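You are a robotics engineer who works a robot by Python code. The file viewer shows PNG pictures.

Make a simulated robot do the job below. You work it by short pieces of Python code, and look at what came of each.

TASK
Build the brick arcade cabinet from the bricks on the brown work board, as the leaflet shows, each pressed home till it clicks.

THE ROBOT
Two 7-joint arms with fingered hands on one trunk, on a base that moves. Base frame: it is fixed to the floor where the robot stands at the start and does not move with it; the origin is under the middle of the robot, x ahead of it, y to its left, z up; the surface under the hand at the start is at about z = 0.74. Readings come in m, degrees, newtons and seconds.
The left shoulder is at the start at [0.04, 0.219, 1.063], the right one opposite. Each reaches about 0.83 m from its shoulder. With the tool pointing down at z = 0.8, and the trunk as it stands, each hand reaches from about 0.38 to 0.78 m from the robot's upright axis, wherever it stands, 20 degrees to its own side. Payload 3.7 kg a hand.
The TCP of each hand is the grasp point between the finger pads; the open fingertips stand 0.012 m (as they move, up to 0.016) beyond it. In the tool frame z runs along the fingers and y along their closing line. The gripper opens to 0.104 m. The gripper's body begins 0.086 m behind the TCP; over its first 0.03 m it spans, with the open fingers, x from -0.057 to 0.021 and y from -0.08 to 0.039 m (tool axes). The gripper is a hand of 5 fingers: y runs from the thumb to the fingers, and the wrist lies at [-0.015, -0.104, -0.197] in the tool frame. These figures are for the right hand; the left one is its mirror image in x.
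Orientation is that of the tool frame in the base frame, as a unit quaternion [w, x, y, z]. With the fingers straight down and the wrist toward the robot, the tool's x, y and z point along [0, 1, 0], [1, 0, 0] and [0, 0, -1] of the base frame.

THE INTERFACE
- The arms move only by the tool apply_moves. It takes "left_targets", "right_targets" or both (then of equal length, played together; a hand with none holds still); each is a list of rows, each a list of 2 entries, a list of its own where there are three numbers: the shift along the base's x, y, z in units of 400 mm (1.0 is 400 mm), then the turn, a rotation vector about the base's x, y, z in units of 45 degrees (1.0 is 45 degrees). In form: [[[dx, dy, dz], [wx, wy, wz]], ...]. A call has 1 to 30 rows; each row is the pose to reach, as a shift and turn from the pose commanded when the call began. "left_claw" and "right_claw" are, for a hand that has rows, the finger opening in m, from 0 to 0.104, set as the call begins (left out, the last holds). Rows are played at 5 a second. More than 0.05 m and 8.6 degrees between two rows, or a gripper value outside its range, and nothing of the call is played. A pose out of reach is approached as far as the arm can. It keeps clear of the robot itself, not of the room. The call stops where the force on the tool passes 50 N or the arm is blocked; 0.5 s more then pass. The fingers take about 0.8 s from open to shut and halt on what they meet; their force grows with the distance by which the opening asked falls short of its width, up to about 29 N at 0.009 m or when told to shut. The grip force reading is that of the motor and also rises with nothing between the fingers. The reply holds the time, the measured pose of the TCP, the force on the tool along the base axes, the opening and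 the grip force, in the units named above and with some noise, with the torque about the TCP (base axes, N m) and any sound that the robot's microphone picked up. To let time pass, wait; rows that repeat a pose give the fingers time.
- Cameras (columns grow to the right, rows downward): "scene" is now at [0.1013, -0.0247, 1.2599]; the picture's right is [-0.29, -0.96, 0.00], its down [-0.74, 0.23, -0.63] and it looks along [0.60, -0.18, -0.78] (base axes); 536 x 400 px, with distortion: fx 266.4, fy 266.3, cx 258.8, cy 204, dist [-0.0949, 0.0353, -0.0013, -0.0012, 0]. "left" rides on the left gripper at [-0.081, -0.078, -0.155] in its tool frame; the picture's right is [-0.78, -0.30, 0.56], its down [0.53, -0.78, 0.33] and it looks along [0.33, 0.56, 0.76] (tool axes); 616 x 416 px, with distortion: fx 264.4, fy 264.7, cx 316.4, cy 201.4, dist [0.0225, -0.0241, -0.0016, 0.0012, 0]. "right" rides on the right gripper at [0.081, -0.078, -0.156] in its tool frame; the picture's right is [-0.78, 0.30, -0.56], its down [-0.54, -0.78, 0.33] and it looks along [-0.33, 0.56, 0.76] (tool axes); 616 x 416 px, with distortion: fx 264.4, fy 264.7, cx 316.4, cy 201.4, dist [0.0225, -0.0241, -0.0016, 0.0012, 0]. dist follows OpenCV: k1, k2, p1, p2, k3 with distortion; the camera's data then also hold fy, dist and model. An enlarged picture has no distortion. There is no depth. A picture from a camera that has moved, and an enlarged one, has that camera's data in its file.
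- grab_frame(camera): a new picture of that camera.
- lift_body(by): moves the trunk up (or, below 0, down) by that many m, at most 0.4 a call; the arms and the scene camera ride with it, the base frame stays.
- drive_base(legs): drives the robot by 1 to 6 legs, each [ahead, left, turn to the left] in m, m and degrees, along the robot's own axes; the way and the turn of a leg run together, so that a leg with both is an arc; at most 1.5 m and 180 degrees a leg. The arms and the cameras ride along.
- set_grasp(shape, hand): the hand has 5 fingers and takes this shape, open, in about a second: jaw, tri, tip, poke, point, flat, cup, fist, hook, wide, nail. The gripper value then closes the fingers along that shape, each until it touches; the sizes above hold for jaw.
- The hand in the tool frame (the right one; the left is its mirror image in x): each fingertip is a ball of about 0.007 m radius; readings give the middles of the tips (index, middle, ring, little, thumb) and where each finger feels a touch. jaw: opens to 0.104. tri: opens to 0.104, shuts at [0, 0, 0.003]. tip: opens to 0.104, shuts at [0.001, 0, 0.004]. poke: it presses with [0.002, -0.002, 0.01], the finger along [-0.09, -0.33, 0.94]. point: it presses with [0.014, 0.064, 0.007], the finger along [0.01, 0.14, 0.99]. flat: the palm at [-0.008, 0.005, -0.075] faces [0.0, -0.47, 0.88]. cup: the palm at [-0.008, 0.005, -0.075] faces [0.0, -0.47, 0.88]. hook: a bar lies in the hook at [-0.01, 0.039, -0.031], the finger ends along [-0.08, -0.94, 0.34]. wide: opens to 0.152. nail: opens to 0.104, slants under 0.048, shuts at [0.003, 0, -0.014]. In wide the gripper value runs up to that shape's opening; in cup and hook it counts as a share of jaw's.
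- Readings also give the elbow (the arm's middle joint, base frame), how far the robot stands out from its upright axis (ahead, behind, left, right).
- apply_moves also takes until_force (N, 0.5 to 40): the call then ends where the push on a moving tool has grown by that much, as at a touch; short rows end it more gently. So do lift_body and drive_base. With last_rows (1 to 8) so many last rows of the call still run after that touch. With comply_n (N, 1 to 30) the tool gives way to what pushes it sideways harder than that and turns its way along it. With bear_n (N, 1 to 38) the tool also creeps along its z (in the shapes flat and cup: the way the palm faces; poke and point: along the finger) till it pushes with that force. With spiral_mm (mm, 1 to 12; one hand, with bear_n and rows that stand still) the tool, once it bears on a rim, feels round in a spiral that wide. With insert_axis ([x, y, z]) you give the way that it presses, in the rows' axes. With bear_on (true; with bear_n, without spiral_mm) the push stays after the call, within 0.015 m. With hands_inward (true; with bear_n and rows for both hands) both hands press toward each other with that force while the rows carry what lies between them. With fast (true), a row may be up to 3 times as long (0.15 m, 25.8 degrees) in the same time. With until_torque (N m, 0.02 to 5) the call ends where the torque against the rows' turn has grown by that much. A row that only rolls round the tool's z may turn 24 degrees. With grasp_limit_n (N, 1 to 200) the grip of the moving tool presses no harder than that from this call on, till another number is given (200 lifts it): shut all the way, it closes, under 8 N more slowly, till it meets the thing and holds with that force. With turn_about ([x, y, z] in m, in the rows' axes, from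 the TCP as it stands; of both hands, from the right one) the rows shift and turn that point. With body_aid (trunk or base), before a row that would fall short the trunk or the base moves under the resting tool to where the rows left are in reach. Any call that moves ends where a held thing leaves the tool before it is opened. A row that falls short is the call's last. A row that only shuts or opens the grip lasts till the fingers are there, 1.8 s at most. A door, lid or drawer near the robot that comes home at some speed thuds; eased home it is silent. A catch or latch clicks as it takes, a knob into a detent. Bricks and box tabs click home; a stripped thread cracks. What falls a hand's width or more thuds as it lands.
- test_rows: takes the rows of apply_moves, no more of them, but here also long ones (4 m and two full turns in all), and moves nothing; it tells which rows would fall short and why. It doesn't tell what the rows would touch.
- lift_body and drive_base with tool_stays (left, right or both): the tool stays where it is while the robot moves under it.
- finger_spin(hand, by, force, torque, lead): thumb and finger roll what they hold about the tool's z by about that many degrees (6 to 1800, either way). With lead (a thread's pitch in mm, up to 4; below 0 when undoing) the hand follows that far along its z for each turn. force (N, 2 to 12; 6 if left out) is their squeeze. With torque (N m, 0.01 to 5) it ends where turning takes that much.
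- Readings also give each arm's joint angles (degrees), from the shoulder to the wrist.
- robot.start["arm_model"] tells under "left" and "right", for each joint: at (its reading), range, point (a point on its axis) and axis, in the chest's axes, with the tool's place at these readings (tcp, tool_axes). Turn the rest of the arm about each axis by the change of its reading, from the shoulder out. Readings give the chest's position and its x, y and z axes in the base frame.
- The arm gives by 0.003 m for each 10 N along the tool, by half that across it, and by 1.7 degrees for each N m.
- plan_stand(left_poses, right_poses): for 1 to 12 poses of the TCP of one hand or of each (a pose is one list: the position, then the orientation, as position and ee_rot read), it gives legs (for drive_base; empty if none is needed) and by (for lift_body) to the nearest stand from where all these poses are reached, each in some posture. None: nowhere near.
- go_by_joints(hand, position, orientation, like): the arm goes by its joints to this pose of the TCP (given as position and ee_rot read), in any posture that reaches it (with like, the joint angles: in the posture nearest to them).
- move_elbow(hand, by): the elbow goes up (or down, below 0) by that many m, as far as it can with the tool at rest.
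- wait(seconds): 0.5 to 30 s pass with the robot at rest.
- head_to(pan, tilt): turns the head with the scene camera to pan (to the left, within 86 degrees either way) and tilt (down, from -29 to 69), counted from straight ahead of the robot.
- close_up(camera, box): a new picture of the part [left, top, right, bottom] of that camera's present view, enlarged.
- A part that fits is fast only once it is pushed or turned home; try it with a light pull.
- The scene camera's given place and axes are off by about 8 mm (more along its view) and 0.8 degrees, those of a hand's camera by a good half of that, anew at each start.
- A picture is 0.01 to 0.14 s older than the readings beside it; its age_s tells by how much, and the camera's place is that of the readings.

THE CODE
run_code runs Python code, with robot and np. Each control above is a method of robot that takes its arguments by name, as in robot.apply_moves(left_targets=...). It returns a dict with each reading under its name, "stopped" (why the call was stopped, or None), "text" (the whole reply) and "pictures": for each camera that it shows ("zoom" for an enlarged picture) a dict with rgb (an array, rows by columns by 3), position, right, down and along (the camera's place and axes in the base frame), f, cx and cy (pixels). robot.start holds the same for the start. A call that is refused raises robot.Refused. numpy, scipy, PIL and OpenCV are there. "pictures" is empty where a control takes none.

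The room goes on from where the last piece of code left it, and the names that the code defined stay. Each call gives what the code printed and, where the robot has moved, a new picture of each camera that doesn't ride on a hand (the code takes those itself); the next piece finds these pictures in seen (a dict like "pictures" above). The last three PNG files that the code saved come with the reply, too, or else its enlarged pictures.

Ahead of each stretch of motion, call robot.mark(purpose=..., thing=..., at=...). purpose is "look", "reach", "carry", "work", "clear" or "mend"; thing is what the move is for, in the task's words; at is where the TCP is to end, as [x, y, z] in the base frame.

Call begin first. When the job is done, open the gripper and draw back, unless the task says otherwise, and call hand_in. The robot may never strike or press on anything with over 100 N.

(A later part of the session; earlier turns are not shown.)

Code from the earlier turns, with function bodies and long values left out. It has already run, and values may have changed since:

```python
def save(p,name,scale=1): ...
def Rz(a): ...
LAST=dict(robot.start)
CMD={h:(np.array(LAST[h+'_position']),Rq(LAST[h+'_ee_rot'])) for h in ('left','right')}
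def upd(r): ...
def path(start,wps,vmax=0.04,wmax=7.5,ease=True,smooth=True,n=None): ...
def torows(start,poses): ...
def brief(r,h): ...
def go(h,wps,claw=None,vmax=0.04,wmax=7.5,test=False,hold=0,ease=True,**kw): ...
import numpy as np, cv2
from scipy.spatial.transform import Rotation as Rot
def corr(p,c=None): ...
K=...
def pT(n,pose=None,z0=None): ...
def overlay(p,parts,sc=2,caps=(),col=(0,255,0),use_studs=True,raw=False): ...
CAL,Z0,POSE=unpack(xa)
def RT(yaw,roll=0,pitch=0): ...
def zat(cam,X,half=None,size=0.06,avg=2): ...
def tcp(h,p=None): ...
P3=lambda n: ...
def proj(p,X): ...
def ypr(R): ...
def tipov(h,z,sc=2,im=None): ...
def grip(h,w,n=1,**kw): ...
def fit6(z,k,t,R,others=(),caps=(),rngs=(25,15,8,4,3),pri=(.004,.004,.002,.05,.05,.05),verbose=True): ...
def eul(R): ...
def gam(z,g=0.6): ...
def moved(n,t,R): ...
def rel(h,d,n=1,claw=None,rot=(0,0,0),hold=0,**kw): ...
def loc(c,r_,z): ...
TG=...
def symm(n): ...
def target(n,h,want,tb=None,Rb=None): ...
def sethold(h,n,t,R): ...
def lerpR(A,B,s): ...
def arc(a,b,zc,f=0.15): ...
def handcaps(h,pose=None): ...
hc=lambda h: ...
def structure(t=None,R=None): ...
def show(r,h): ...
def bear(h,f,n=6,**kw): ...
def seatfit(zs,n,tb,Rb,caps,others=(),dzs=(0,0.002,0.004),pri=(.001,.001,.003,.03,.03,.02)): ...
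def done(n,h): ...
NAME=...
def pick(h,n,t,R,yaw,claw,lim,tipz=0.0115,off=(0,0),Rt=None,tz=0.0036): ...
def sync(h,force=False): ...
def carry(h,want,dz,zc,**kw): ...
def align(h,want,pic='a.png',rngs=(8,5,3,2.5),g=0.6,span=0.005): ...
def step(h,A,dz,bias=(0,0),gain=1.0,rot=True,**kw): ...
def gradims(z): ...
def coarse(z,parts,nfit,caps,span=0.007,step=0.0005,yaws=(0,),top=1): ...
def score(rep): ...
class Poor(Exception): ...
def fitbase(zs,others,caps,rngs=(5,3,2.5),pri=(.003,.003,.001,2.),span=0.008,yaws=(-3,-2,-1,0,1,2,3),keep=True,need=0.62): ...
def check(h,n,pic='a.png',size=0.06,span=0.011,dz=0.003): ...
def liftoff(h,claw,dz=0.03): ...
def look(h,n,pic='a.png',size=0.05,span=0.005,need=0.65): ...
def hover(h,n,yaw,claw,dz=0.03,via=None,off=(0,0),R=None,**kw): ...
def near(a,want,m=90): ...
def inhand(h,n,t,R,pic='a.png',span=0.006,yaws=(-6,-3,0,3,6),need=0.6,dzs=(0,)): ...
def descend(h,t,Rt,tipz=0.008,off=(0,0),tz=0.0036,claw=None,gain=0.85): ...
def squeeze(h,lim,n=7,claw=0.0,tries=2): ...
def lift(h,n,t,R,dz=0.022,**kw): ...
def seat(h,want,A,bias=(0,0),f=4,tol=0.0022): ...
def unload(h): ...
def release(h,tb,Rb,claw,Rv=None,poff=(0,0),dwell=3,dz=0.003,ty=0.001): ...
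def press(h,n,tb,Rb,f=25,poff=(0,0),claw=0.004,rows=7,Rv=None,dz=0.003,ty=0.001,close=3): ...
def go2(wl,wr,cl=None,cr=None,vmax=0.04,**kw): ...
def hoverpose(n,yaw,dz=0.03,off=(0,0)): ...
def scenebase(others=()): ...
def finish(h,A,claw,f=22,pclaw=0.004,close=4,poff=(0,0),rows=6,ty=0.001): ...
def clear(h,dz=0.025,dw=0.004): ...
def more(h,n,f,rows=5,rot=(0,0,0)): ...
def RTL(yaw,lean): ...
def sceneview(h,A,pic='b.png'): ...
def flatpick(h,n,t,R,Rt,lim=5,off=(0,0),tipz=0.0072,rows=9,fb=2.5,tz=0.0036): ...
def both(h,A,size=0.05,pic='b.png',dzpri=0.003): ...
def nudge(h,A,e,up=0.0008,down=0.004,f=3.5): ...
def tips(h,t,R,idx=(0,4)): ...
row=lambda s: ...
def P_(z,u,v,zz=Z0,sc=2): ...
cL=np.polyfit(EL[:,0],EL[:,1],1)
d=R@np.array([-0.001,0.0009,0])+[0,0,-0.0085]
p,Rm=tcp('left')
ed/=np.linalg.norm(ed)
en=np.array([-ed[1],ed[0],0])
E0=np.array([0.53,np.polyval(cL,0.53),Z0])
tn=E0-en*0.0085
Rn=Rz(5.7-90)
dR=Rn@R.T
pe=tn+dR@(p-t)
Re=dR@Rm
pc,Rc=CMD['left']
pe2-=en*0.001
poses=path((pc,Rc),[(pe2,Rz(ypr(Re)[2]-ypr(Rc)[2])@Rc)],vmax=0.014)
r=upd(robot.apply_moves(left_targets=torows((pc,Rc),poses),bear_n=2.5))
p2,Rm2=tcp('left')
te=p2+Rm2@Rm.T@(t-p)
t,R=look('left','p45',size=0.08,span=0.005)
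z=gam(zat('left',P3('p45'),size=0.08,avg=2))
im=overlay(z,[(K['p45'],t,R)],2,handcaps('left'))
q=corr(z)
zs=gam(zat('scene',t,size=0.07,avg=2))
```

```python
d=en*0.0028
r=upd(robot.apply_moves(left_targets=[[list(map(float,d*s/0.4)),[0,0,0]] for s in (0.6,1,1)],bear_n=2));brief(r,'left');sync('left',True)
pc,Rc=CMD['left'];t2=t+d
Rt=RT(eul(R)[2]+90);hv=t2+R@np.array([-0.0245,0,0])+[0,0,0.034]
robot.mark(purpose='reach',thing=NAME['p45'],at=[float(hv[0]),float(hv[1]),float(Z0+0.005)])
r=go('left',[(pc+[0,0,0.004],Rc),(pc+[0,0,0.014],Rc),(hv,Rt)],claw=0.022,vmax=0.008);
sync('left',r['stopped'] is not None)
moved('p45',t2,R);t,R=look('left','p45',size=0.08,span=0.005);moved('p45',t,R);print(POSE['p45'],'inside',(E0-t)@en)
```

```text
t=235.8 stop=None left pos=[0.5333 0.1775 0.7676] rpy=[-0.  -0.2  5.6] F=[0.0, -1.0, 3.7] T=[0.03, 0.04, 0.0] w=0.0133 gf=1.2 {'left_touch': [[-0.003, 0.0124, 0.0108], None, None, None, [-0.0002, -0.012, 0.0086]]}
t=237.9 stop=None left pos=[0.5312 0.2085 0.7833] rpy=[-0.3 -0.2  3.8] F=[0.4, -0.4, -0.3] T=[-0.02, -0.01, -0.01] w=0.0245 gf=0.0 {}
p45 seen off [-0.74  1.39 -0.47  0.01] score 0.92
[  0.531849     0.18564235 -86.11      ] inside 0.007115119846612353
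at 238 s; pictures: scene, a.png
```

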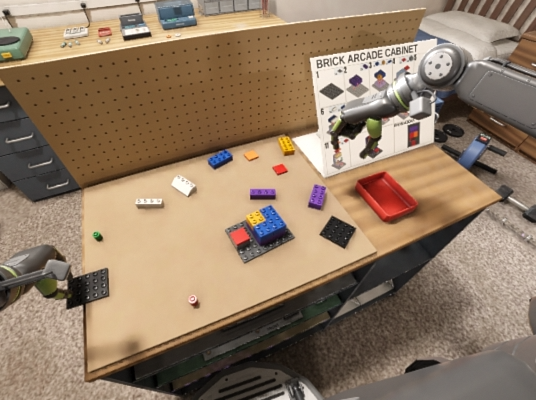

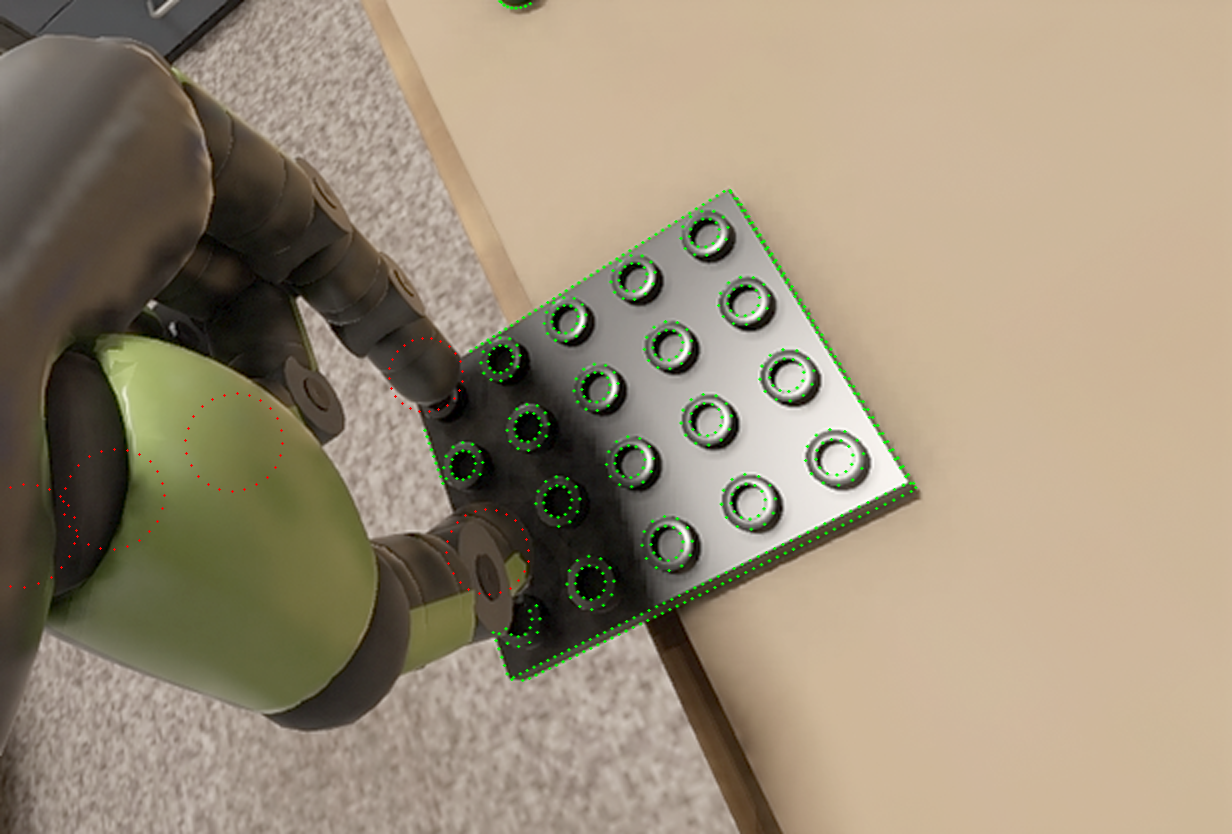

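```python
r=upd(robot.set_grasp(shape='tri',hand='left'));print(r['left_position'],r['left_fingertips'])
for i in range(4):
    sync('left');print(tcp('left')[0].round(4))
print(CMD['left'][0])
```

```text
[0.5308, 0.2086, 0.7829] [[-0.0077, 0.058, 0.0035], [0.009, 0.0542, 0.004], [0.0253, -0.0066, -0.0552], [0.0362, -0.0081, -0.0623], [0.0002, -0.0587, 0.0023]]
[0.5318 0.2093 0.7833]
[0.5319 0.2093 0.7833]
[0.5319 0.2093 0.7833]
[0.5319 0.2093 0.7833]
[0.53093407 0.20869908 0.78494943]
at 239 s; pictures: scene
```

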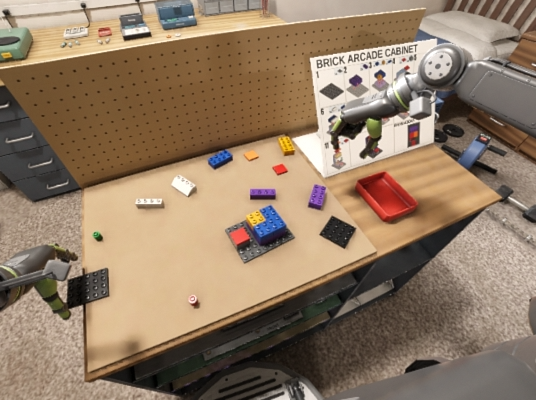

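```python
Rt0=RT(eul(R)[2]+90);Rt=Rot.from_rotvec(np.radians(np.cross(Rt0[:,1],[0,0,1])*0.8)).as_matrix()@Rt0
tc=t+R@np.array([-0.0248,0,0])
r=descend('left',tc,Rt,tipz=0.002,off=(0,0.001),tz=0.0037,claw=0.080);show(r,'left');tips('left',t,R,(0,1,4))
p,Rm=tcp('left');save(gam(zat('scene',p,size=0.06,avg=2)),'b.png',2)
```

```text
t=242.3 stop=None left pos=[0.5305 0.2114 0.7552] rpy=[-0.4 -0.6  3.8] F=[0.0, 0.0, 1.0] T=[0.01, 0.0, 0.01] w=0.0797 gf=0.1 {}
err [-1.4  0.9 -1.1]
['left_fingertips: [[-0.0086, 0.0473, 0.004], [0.0085, 0.0471, 0.004], [0.0253, -0.0066, -0.0552], [0.0353, -0.0086, -0.0618], [0.0003, -0.0483, 0.0031]]']
tips in part frame [[-17.0, 46.9, 1.2], [-34.1, 46.8, 1.1], [-26.2, -48.6, 0.9]]
at 242 s; pictures: scene, b.png
```

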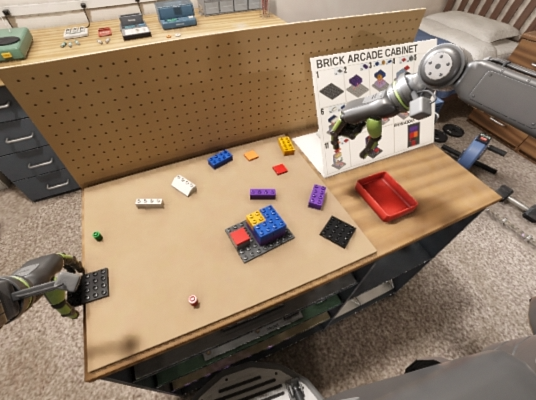

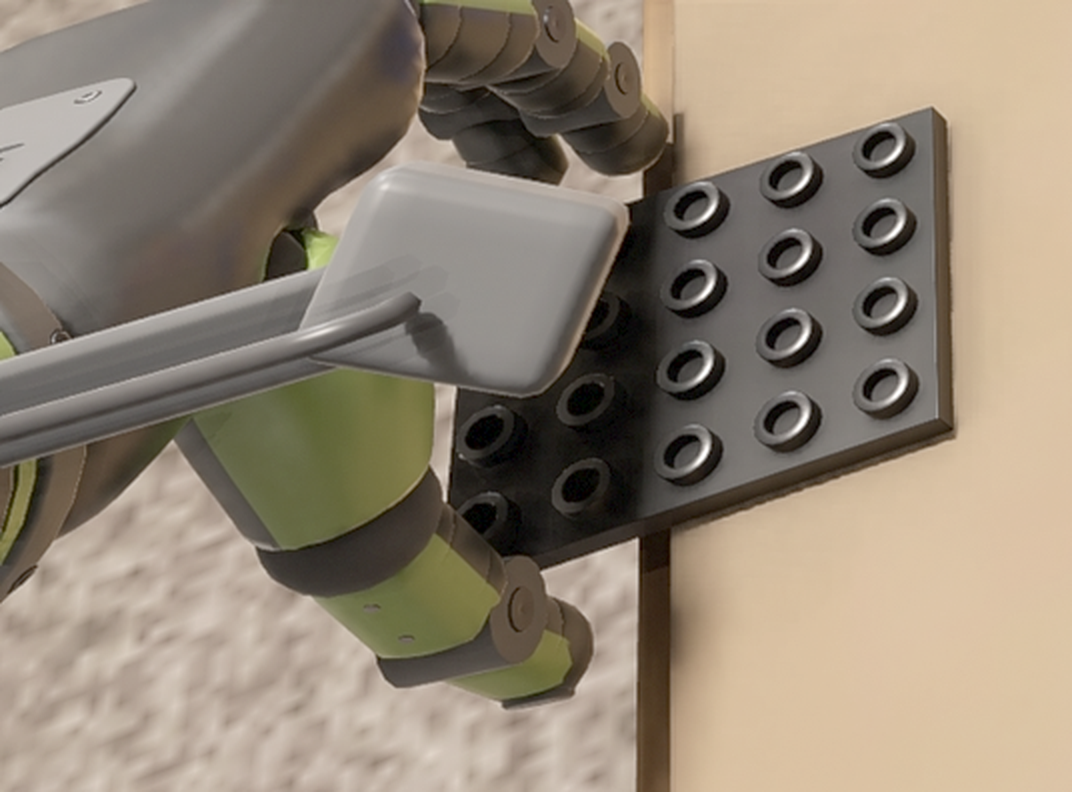

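```python
p,Rm=tcp('left');pc,Rc=CMD['left'];d=R@np.array([0.0012,0.001,0])+[0,0,0.0005]
rows=[[list(map(float,d/0.4)),[0,0,0]]]*9
r=upd(robot.apply_moves(left_targets=rows,left_claw=0.0,grasp_limit_n=5));brief(r,'left');show(r,'left');CMD['left']=(pc+d,Rc);tips('left',t,R,(0,1,4))
```

```text
t=244.3 stop=None left pos=[0.5319 0.2085 0.7558] rpy=[-0.4 -0.6  3.8] F=[-0.1, 0.3, 0.8] T=[-0.02, 0.01, 0.02] w=0.0601 gf=5.1 {'left_touch': [[-0.0096, 0.032, 0.0049], [0.0088, 0.0308, 0.0037], None, None, [0.0003, -0.0338, 0.0028]]}
['left_mean force: [0.14, 0.36, 0.24]', 'left_fingertips: [[-0.0089, 0.0356, 0.0034], [0.0087, 0.0363, 0.0041], [0.0252, -0.0069, -0.0637], [0.0359, -0.0067, -0.068], [0.0001, -0.0394, 0.0029]]', 'left_touch: [[-0.0096, 0.032, 0.0049], [0.0088, 0.0308, 0.0037], -, -, [0.0003, -0.0338, 0.0028]]']
tips in part frame [[-14.3, 37.0, 3.4], [-31.8, 37.7, 2.6], [-23.4, -38.0, 3.0]]
at 244 s; pictures: scene
```

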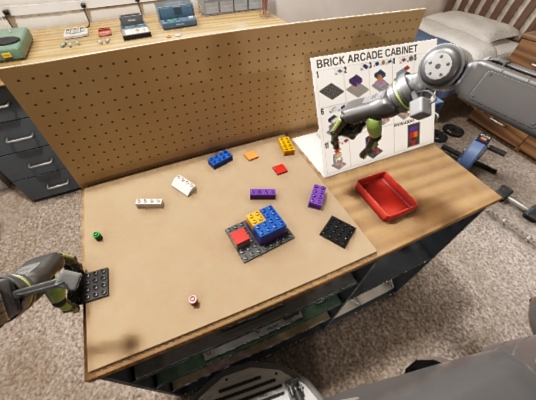

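```python
sync('left');p0,R0_=tcp('left');F=np.array(LAST['left_fingertips']);ti=R0_.T@(t-p0);ti[1]=(F[0][1]+F[4][1])/2;Ri=R0_.T@R
robot.mark(purpose='carry',thing=NAME['p45'],at=[float(a) for a in (pT('base')[0]+pT('base')[1]@TG['p45'][0]+[0,0,0.006])])
pc,Rc=CMD['left']
offs=[(0,0.002),(0,0.005),(0.001,0.009),(0.008,0.013),(0.02,0.017),(0.033,0.02),(0.04,0.022)]
poses=[(pc-en*a+[0,0,b],Rc) for a,b in offs]
r=upd(robot.apply_moves(left_targets=torows((pc,Rc),poses)));brief(r,'left');show(r,'left')
if r['stopped']: sync('left',True)
else: CMD['left']=poses[-1];sync('left')
p,Rm=tcp('left');t,R=inhand('left','p45',p+Rm@ti,Rm@Ri,dzs=(0,0.003,-0.003))
```

```text
t=246.2 stop=None left pos=[0.5356 0.1699 0.7818] rpy=[-0.3 -0.6  3.7] F=[0.5, 1.1, -1.3] T=[-0.04, 0.01, 0.0] w=0.06 gf=4.8 {'left_touch': [[-0.009, 0.0306, 0.0033], [0.008, 0.0315, 0.0038], None, None, [0.0005, -0.0323, 0.0025]]}
['left_fingertips: [[-0.0089, 0.0356, 0.0034], [0.0087, 0.0363, 0.0041], [0.0254, -0.0063, -0.0645], [0.038, -0.006, -0.0698], [0.0001, -0.0394, 0.0029]]', 'left_touch: [[-0.009, 0.0306, 0.0033], [0.008, 0.0315, 0.0038], -, -, [0.0005, -0.0323, 0.0025]]']
score 0.87
in hand p45 [-24.1  -1.    6.8] [ -0.3    1.41 -90.78]
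at 246 s; pictures: scene, a.png
```

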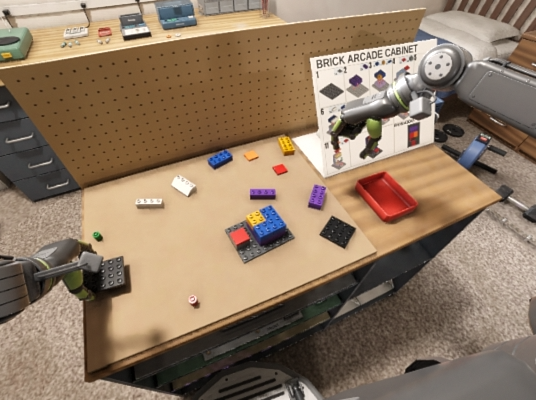

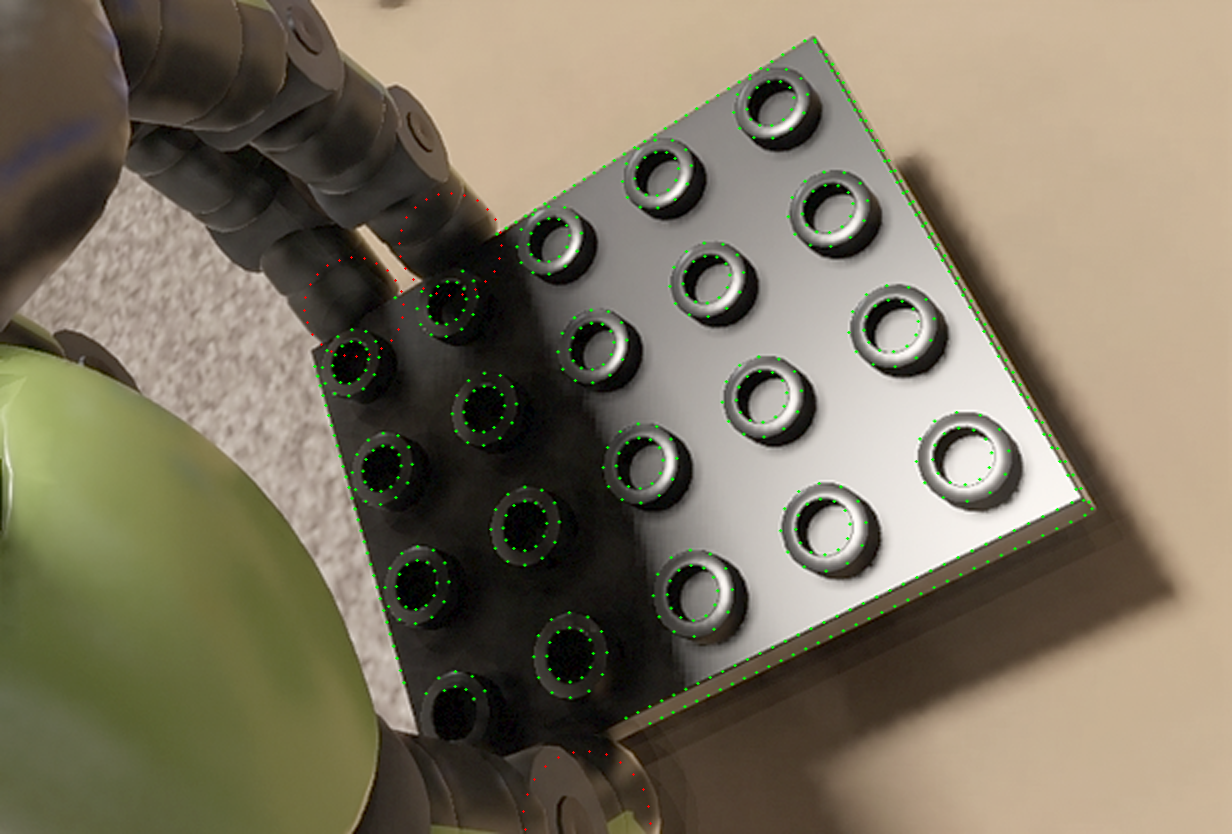

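```python
zs,st=scenebase()
carry('left',12,0.012,0.826)
print(LAST['left_joint angles'])
A=align('left',12);e=both('left',A,size=0.07)
```

```text
base offset [-0.36  0.96  0.07 -0.03] score 0.94
base now [  0.554   -0.1833 -77.95  ]
t=249.0 stop=None left pos=[ 0.5506 -0.1687  0.8154] rpy=[-1.4 -0.4 12.7] F=[-0.1, 0.2, 1.0] T=[0.01, -0.02, -0.04] w=0.0597 gf=4.4 {'left_touch': [[-0.0095, 0.0304, 0.004], [0.0094, 0.0301, 0.0041], None, None, [0.0004, -0.0335, 0.0032]]}
err [ 0.7 -1.4  1.2] [[-0.0089, 0.0356, 0.0034], [0.0087, 0.0363, 0.0041]] [-0.0005, -0.0375, 0.0028]
[87.5, -6.1, -98.4, 96.0, 52.1, -97.2, 115.6]
fit: [(0, 665, 0.33, 0.85)]
in hand p45 [-24.   -0.8   7. ] [ -0.31   1.73 -90.73]
base offset [ 1.27  0.74 -0.9  -0.17] score 0.85
base now [  0.5553  -0.1825 -78.12  ]
part off seat (plate axes, mm) [ 1.91 -0.91 13.89] turn [ 0.36 -0.02  0.01] sd [0.14 0.11 0.28] [0.29 0.3  0.12]
base offset [-1.45 -0.8   0.22  0.2 ] score 0.89
both: off seat [ 1.91 -0.91 13.89] turn [0.11 0.35 0.01] sd [0.08 0.13 0.21] score 0.77
at 249 s; pictures: scene, a.png, b.png
```

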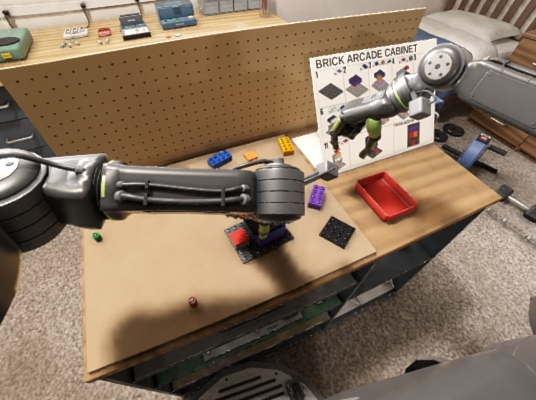

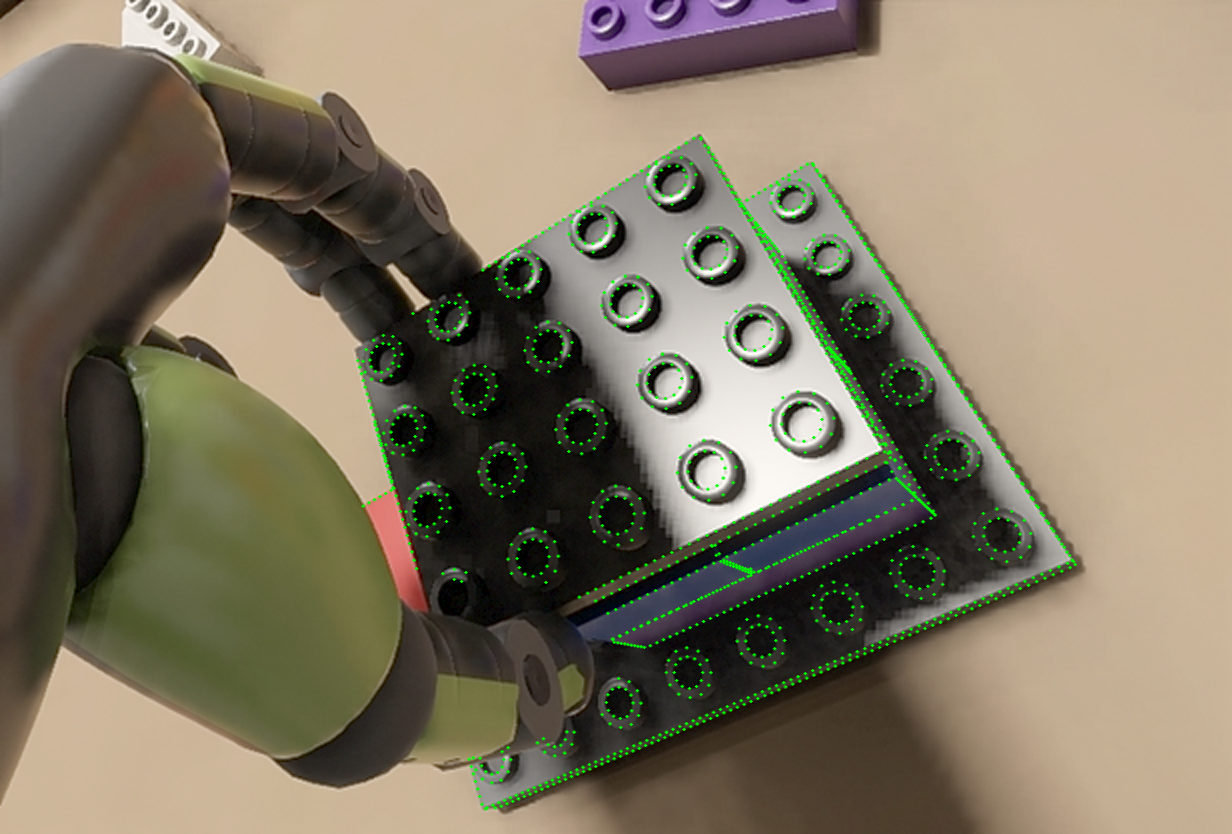

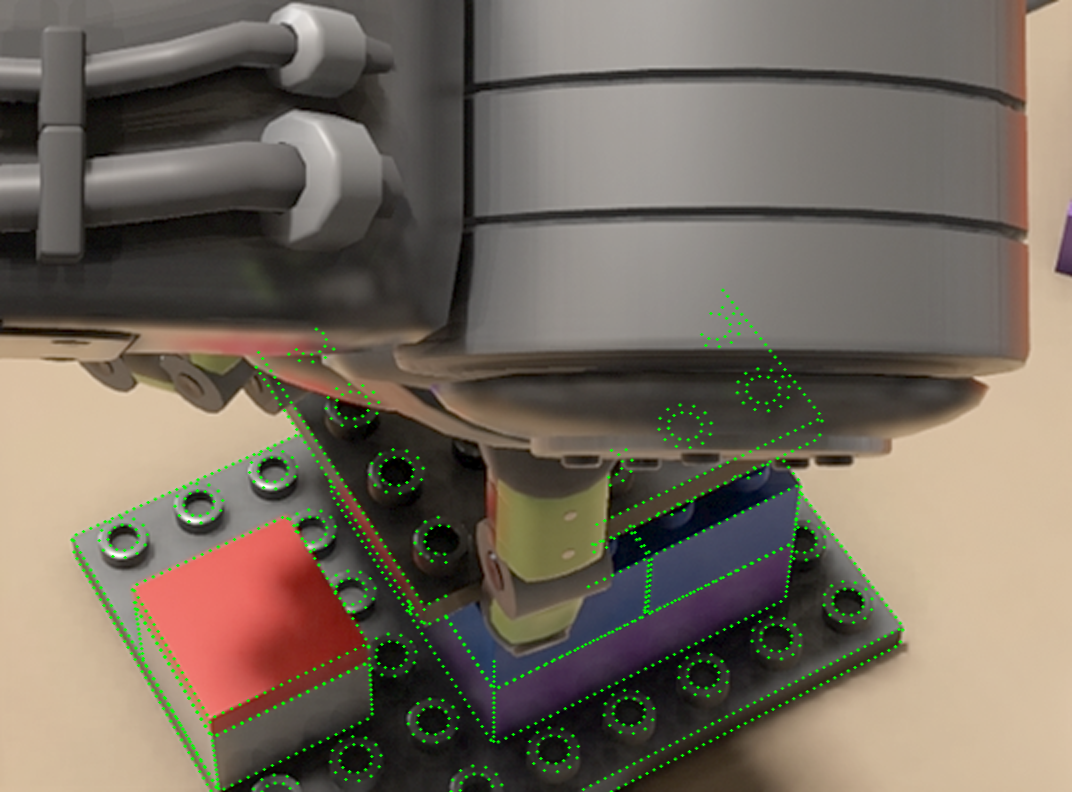

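```python
A,ok=seat('left',12,A,f=2.5);print(ok);e=both('left',A,size=0.07)
```

```text
t=250.0 stop=None left pos=[ 0.5523 -0.1676  0.8077] rpy=[-1.9 -0.  12.8] F=[0.8, -0.8, 0.0] T=[0.01, -0.01, 0.01] w=0.0597 gf=4.5 {'left_touch': [[-0.0083, 0.0308, 0.0047], [0.0082, 0.0307, 0.0042], None, None, [-0.0002, -0.0329, 0.0032]]}
fit: [(0, 666, 0.35, 0.83)]
in hand p45 [-24.   -0.8   7. ] [ -0.29   1.77 -90.72]
base offset [-0.05 -0.23 -0.03  0.15] score 0.86
base now [  0.5553  -0.1828 -77.97  ]
part off seat (plate axes, mm) [0.1  0.5  6.79] turn [-0.22  0.2  -0.06] sd [0.14 0.11 0.29] [0.29 0.3  0.12]
t=251.5 stop=stopped in row 5 (left hand): the force on the tool changed by as much as was asked; the commanded pose now lies on the row's line, as far along as the tool got left pos=[ 0.5516 -0.1659  0.8033] rpy=[-1.9 -0.  12.8] F=[-0.3, -0.5, 0.8] T=[-0.03, 0.0, 0.01] w=0.0596 gf=5.0 {'left_touch': [[-0.0084, 0.0306, 0.004], [0.0088, 0.0308, 0.0041], None, None, [-0.0012, -0.0329, 0.0028]]}
fit: [(0, 661, 1.08, 0.38)]
in hand p45 [-24.   -0.7   6.9] [  0.25  -0.27 -91.09]
base offset [-0.8   0.22 -0.06  0.05] score 0.87
base now [  0.5545  -0.1825 -77.92  ]
part off seat (plate axes, mm) [-0.74  0.38  1.6 ] turn [-2.09 -0.79 -0.56] sd [0.22 0.17 0.47] [0.42 0.55 0.18]
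True
base offset [-0.77 -0.49  0.25  0.14] score 0.9
both: off seat [-0.84  0.49  1.76] turn [ 0.72 -2.84 -0.9 ] sd [0.1  0.18 0.3 ] score 0.38
at 252 s; pictures: scene, a.png, b.png
```

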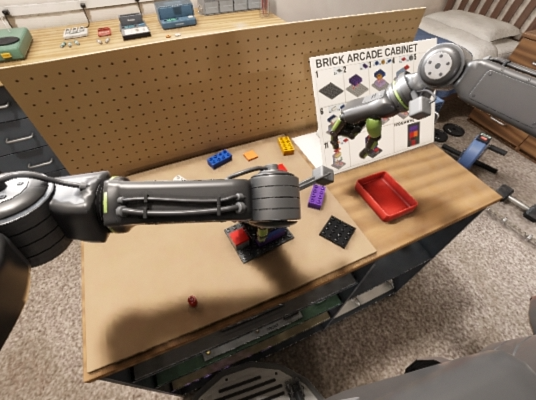

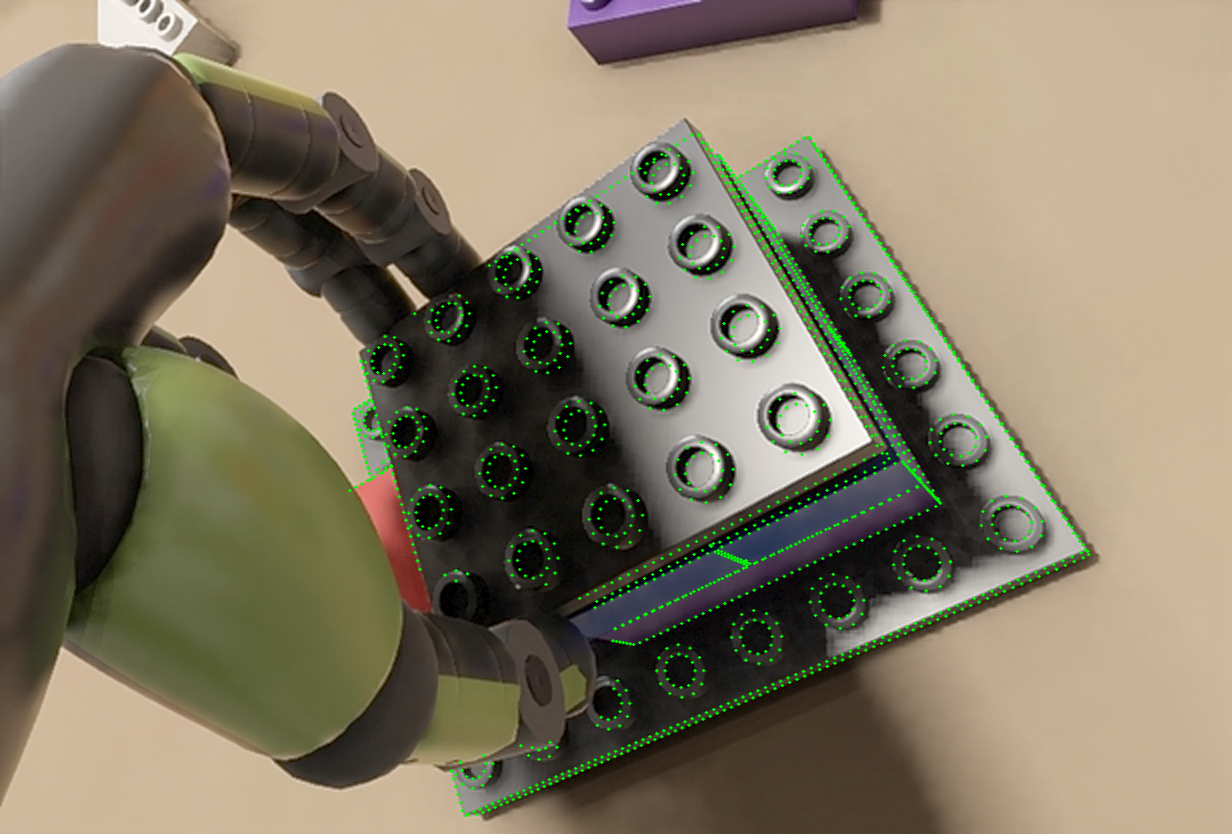

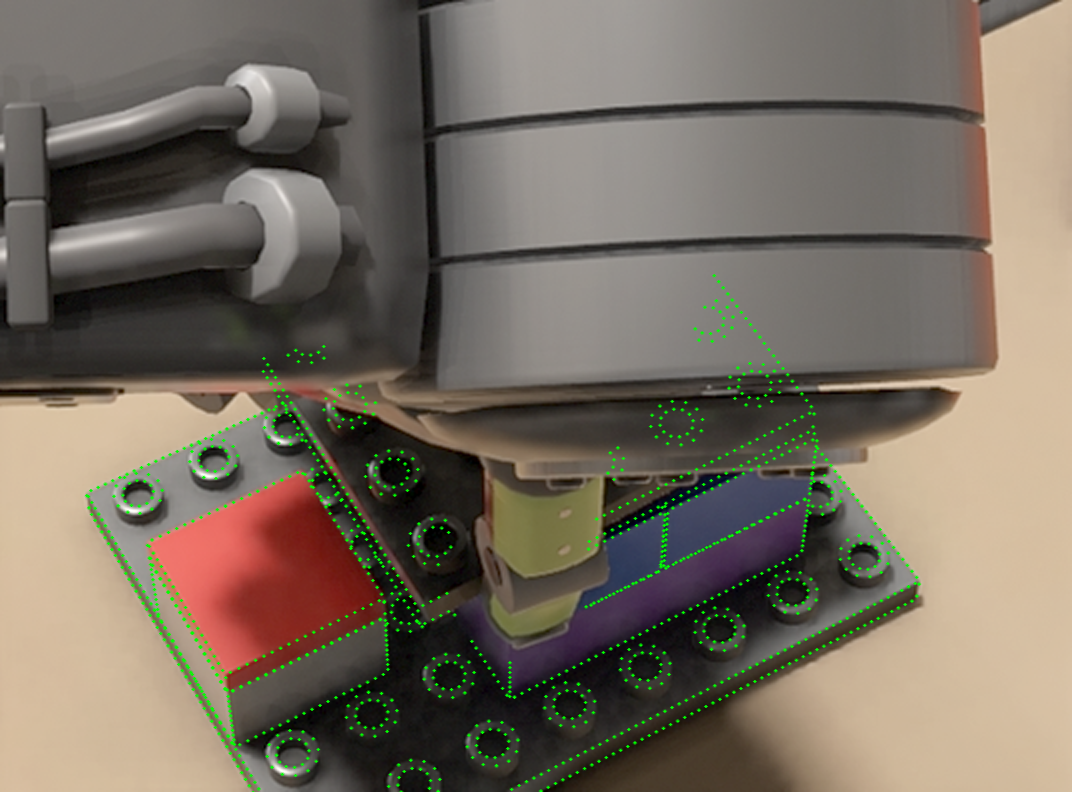

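```python
p,Rm=tcp('left');Rg=Rot.from_rotvec(np.radians(-2.5)*A['Rb'][:,1]).as_matrix()@A['R']
t,R=inhand('left','p45',A['t']+[0,0,0.001],Rg,span=0.002,yaws=(0,))
A=align('left',12);print(np.round(np.degrees(Rot.from_matrix(A['Rb'].T@A['R']).as_rotvec()),2))
```

```text
score 0.83
in hand p45 [-24.6  -0.8   4.1] [ -0.2   -4.03 -90.57]
fit: [(0, 657, 0.4, 0.82)]
in hand p45 [-24.6  -0.9   4. ] [ -0.27  -4.12 -90.57]
base offset [ 0.03  0.02 -0.08 -0.01] score 0.87
base now [  0.5545  -0.1825 -77.93  ]
part off seat (plate axes, mm) [-0.2   0.09  4.61] turn [-5.97 -1.07 -0.01] sd [0.15 0.14 0.34] [0.29 0.3  0.12]
[-0.2  -6.06 -0.07]
at 252 s; pictures: a.png
```

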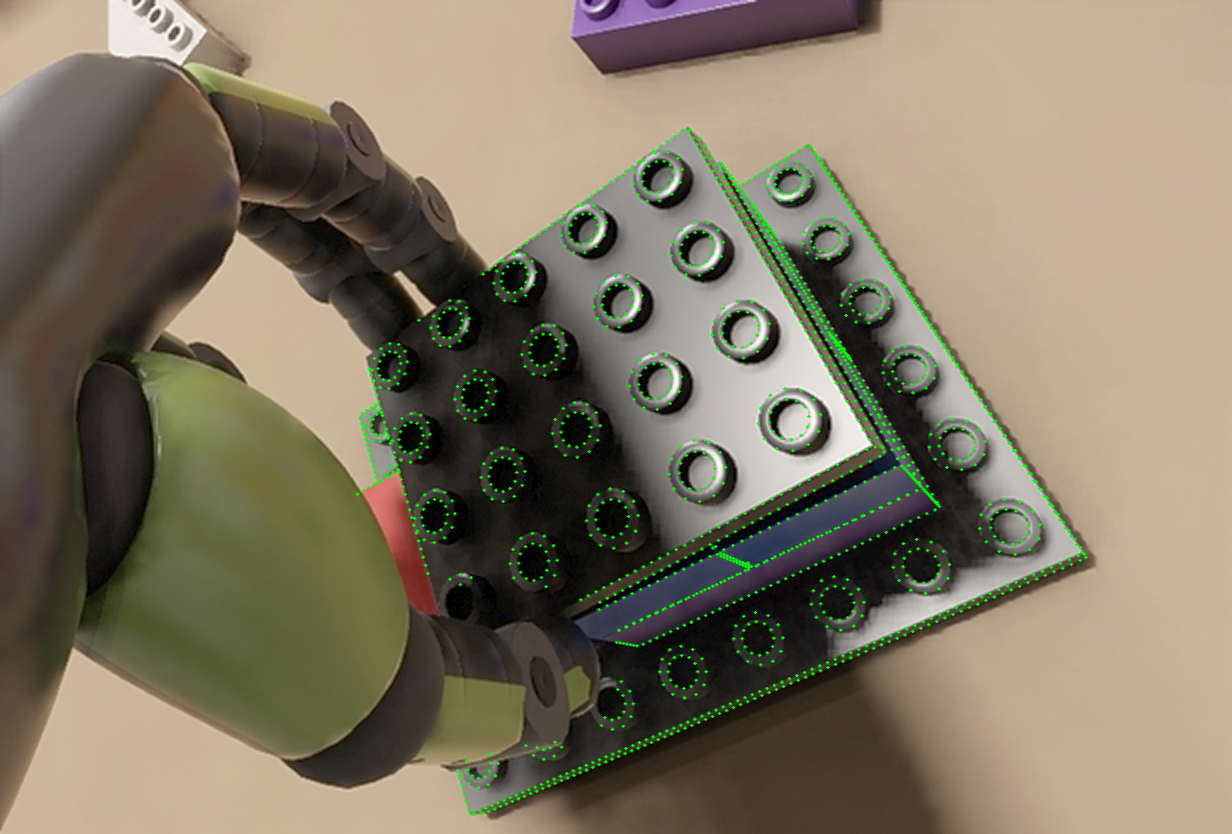

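```python
ok=finish('left',A,0.073,f=35,pclaw=0.006,close=4,poff=(0.006,0),rows=8,ty=0.001)
```

```text
t=254.4 stop=None left pos=[ 0.5562 -0.1988  0.8224] rpy=[-0.  -0.2 12.2] F=[0.2, -0.8, 0.2] T=[-0.03, -0.02, 0.0] w=0.0736 gf=0.0 {}
base offset [ 0.11 -0.68  0.72 -0.15] score 0.66
base now [  0.5546  -0.1832 -78.08  ]
base offset [-0.01  0.02  0.62  0.03] score 0.91
base now [  0.5546  -0.1832 -78.05  ]
p45 off seat mm [-0.04 -0.32  2.36] turn [ 0.57 -0.25 -0.33] score 0.4 sd z 0.7
t=255.9 stop=None left pos=[ 0.5577 -0.1965  0.8219] rpy=[-0.1 -0.2 12.2] F=[-0.3, 0.6, -0.2] T=[0.01, 0.01, 0.0] w=0.0066 gf=0.1 {}
t=257.8 stop=None left pos=[ 0.5581 -0.1974  0.8179] rpy=[-0.1 -1.1 12.2] F=[-0.9, 0.6, 34.4] T=[0.09, 0.11, 0.01] w=0.0071 gf=0.1 {'left_touch': [[-0.0074, 0.0101, 0.0111], [0.0118, 0.0075, 0.0109], None, None, [0.0056, -0.0123, 0.0113]]}
['left_mean force: [-1.07, 1.04, 26.3]', 'left_fingertips: [[-0.0079, 0.0093, 0.0026], [0.0092, 0.0111, 0.0027], [0.025, -0.0068, -0.0551], [0.0374, -0.0084, -0.0611], [0.0007, -0.0101, 0.0031]]', 'left_touch: [[-0.0074, 0.0101, 0.0111], [0.0118, 0.0075, 0.0109], -, -, [0.0056, -0.0123, 0.0113]]']
HEARD: None
base offset [-0.14  0.38 -1.    0.05] score 0.76
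base now [  0.5545  -0.1828 -78.    ]
base offset [-0.02 -0.   -0.99  0.01] score 0.9
base now [  0.5544  -0.1828 -77.99  ]
p45 off seat mm [ 0.09 -0.1   3.  ] turn [ 0.12 -0.23 -0.04] score 0.88 sd z 0.44
NOT DONE
at 258 s; pictures: scene, b.png, a.png
```

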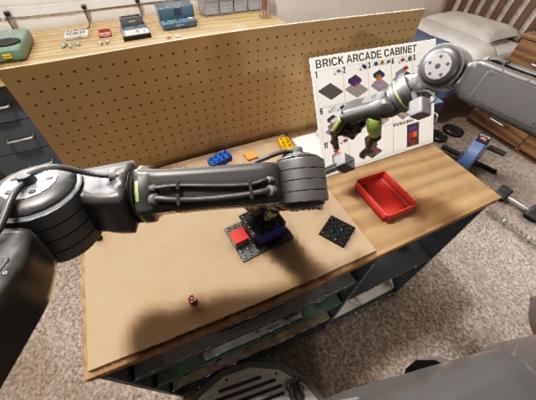

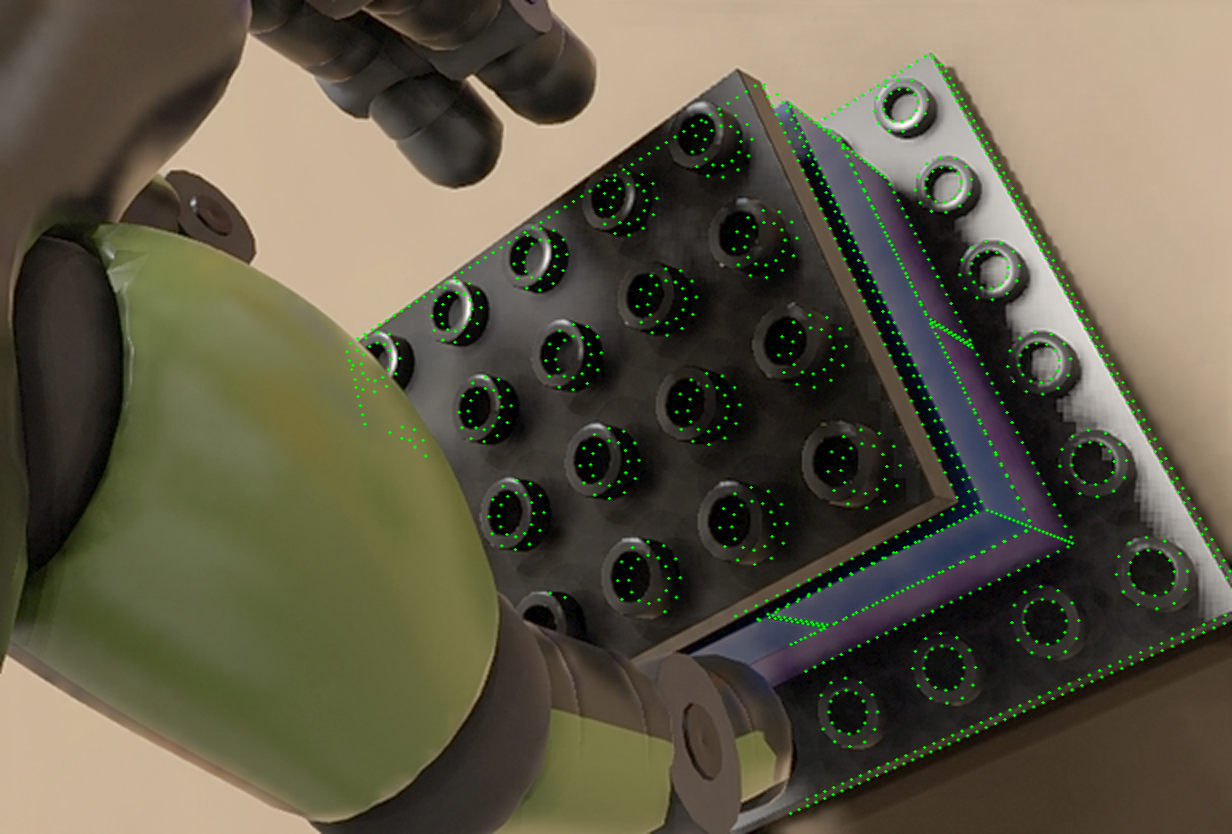

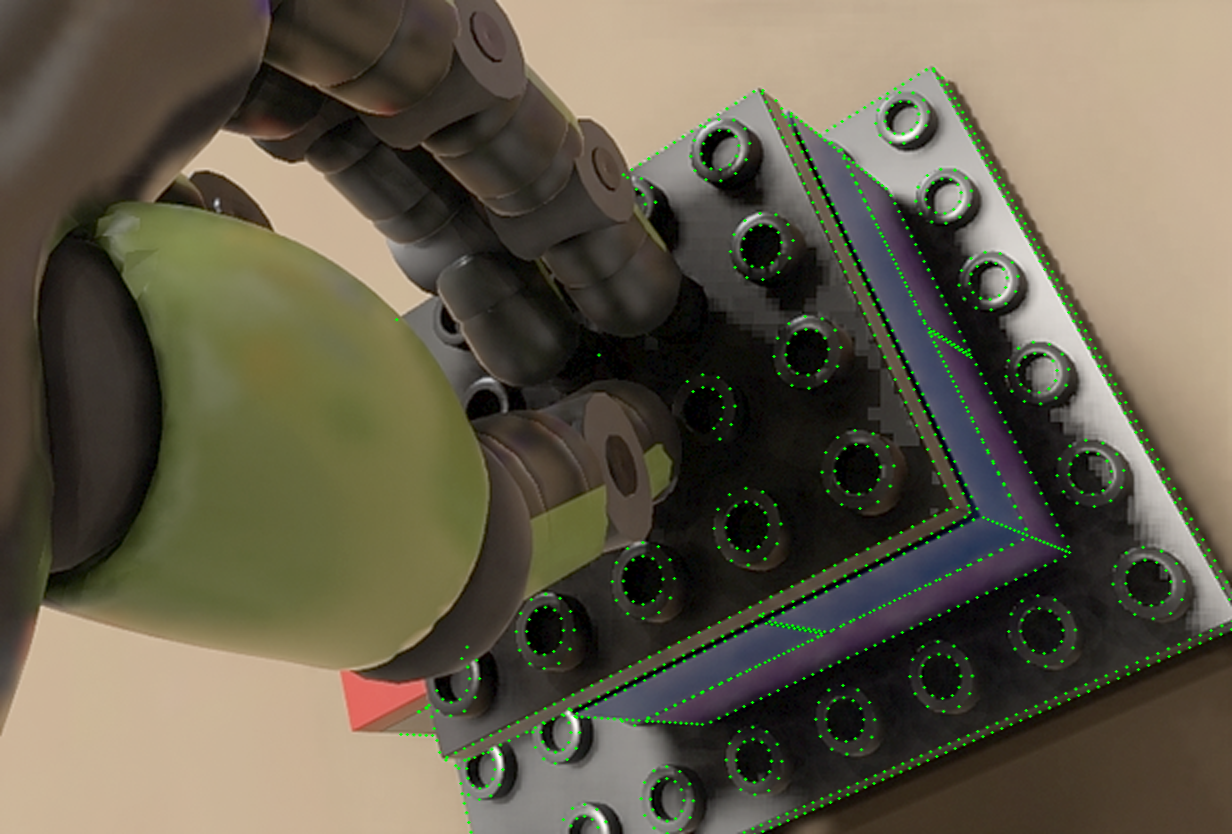

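```python
robot.mark(purpose='work',thing=NAME['p45'],at=[0.558,-0.197,0.815])
rows=[[[0,0,-z/0.4],[0,0,0]] for z in (0.0015,0.003,0.0042,0.005,0.005,0.005)]
r=upd(robot.apply_moves(left_targets=rows));brief(r,'left');show(r,'left');print(r.get('heard'))
if r['stopped']: sync('left',True)
else: CMD['left']=(CMD['left'][0]-[0,0,0.005],CMD['left'][1])
tb,Rb,t,R=check('left','p45',dz=0.002)
```

```text
t=259.5 stop=None left pos=[ 0.5584 -0.1977  0.8181] rpy=[-0.6 -1.6 12.2] F=[-2.5, 1.6, 42.4] T=[0.07, -0.04, -0.04] w=0.0048 gf=0.1 {'left_touch': [[-0.0068, 0.0099, 0.0115], [0.0115, 0.0077, 0.0116], None, None, [0.0058, -0.0121, 0.0112]]}
['left_mean force: [-1.21, 1.83, 42.12]', 'left_fingertips: [[-0.0079, 0.0088, 0.0038], [0.0092, 0.0097, 0.0036], [0.025, -0.0068, -0.0551], [0.0374, -0.0084, -0.0611], [0.0007, -0.0101, 0.0031]]', 'left_touch: [[-0.0068, 0.0099, 0.0115], [0.0115, 0.0077, 0.0116], -, -, [0.0058, -0.0121, 0.0112]]']
None
base offset [ 1.07  1.42 -0.61 -0.06] score 0.86
base now [  0.5555  -0.1814 -78.05  ]
base offset [ 0.02  0.06 -1.05  0.03] score 0.89
base now [  0.5555  -0.1813 -78.02  ]
p45 off seat mm [ 0.08 -0.1   2.71] turn [-0.18 -0.39 -0.04] score 0.87 sd z 0.45
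at 259 s; pictures: scene, a.png
```

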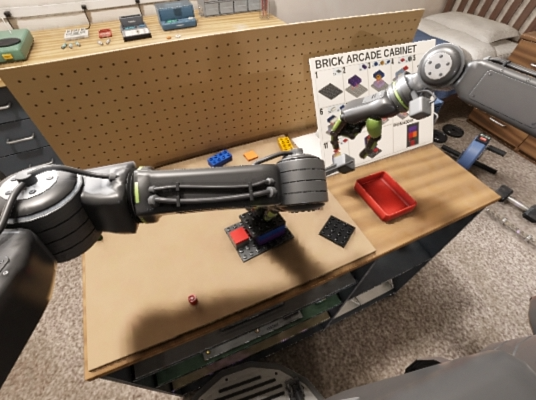

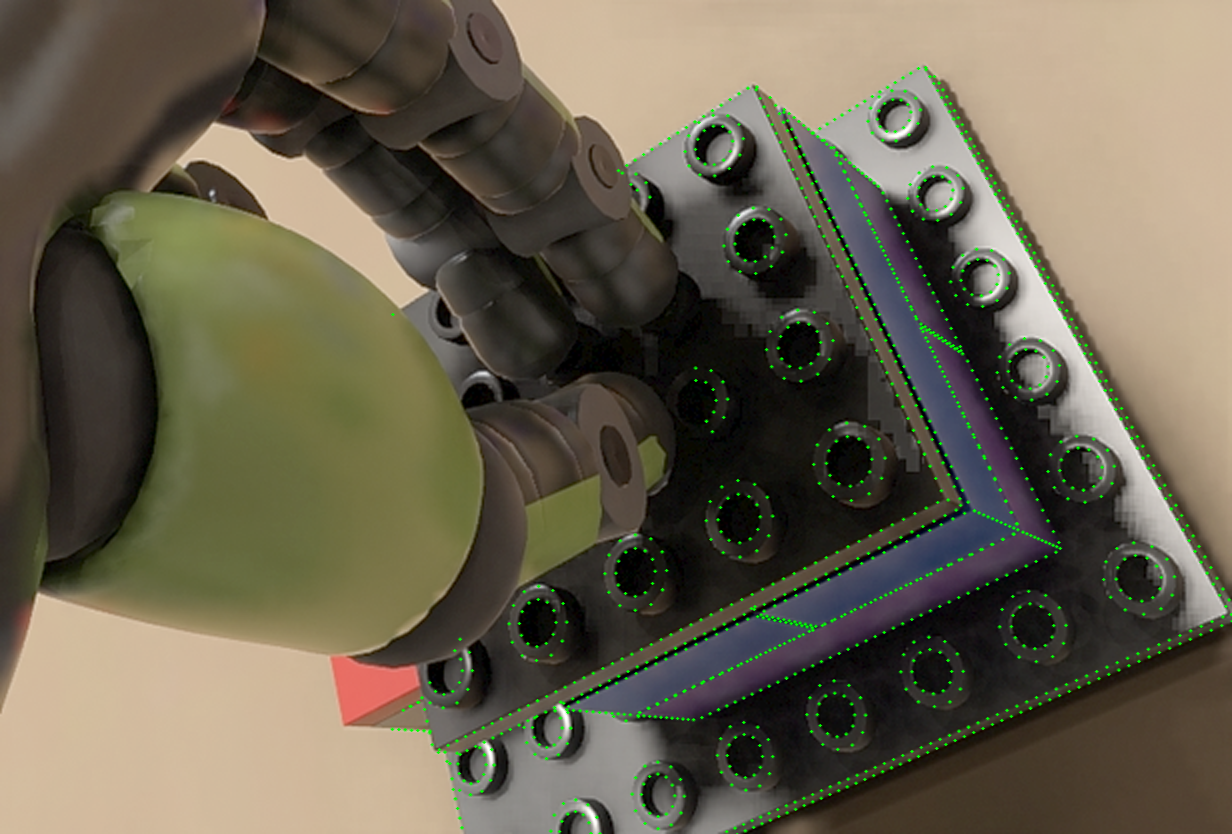

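```python
def hop(h,n,tb,Rb,loc,ztop,f,rows=7,ty=0.001,Rv=None,dw=0.004,claw=0.006):
    """lift the bunched fingertips off, move them to plate-frame point loc (x,y), press there"""
    sync(h);p,Rm=tcp(h);pc,Rc=CMD[h];Rv=RT(near(eul(Rb)[2],ypr(Rc)[2])) if Rv is None else Rv
    tg=tb+Rb@np.r_[loc,0]-Rv[:,1]*ty;tg[2]=ztop+0.0135
    robot.mark(purpose='work',thing=NAME[n],at=[float(a) for a in tg-[0,0,0.004]])
    zu=max(p[2]+0.005,tg[2]+0.002)
    poses=path((pc,Rc),[(np.r_[pc[:2],zu],Rc)],vmax=0.01,ease=False)
    poses+=path(poses[-1],[(np.r_[tg[:2],zu],Rv),(tg,Rv)],vmax=0.009)
    r=upd(robot.apply_moves(**{h+'_targets':torows((pc,Rc),poses),h+'_claw':LAST[h+'_grip_width']+dw}));brief(r,h)
    if r['stopped']: sync(h,True);return r
    CMD[h]=poses[-1]
    r=bear(h,f,rows);sync(h);CMD[h]=(np.r_[CMD[h][0][:2],tcp(h)[0][2]-0.0005*r[h+'_force'][2]],Rv)
    print('HEARD:',r.get('heard'));return r
zt=0.7498+0.0448+0.0062+0.0044
r=hop('left','p45',tb,Rb,(0.032,0),zt+0.003,37)
tb,Rb,t,R=check('left','p45',dz=0.002)
```

```text
t=261.2 stop=None left pos=[ 0.5626 -0.2138  0.8228] rpy=[ 0.3 -0.5 12.2] F=[-0.7, 0.1, 0.7] T=[-0.02, -0.01, -0.01] w=0.0107 gf=0.0 {}
t=263.1 stop=None left pos=[ 0.5659 -0.2152  0.8157] rpy=[-0.2 -2.3 12.3] F=[0.7, 2.6, 39.6] T=[0.24, -0.33, -0.03] w=0.0088 gf=0.0 {'left_touch': [[-0.004, 0.0104, 0.0115], [0.0123, 0.0071, 0.0107], None, None, None]}
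['left_mean force: [2.33, 1.42, 25.23]', 'left_fingertips: [[-0.0081, 0.0081, 0.0036], [0.0099, 0.01, 0.0022], [0.025, -0.0068, -0.0551], [0.0374, -0.0084, -0.0611], [-0.0005, -0.0121, 0.0033]]', 'left_touch: [[-0.004, 0.0104, 0.0115], [0.0123, 0.0071, 0.0107], -, -, -]']
HEARD: None
base offset [ 3.91 -0.19 -0.03  1.67] score 0.8
base now [  0.5594  -0.1815 -76.35  ]
base offset [-0.04  0.04 -0.02  0.03] score 0.91
base now [  0.5594  -0.1815 -76.32  ]
p45 off seat mm [-0.07  0.27  1.61] turn [-0.59  1.72 -0.11] score 0.79 sd z 1.15
at 263 s; pictures: scene, a.png
```

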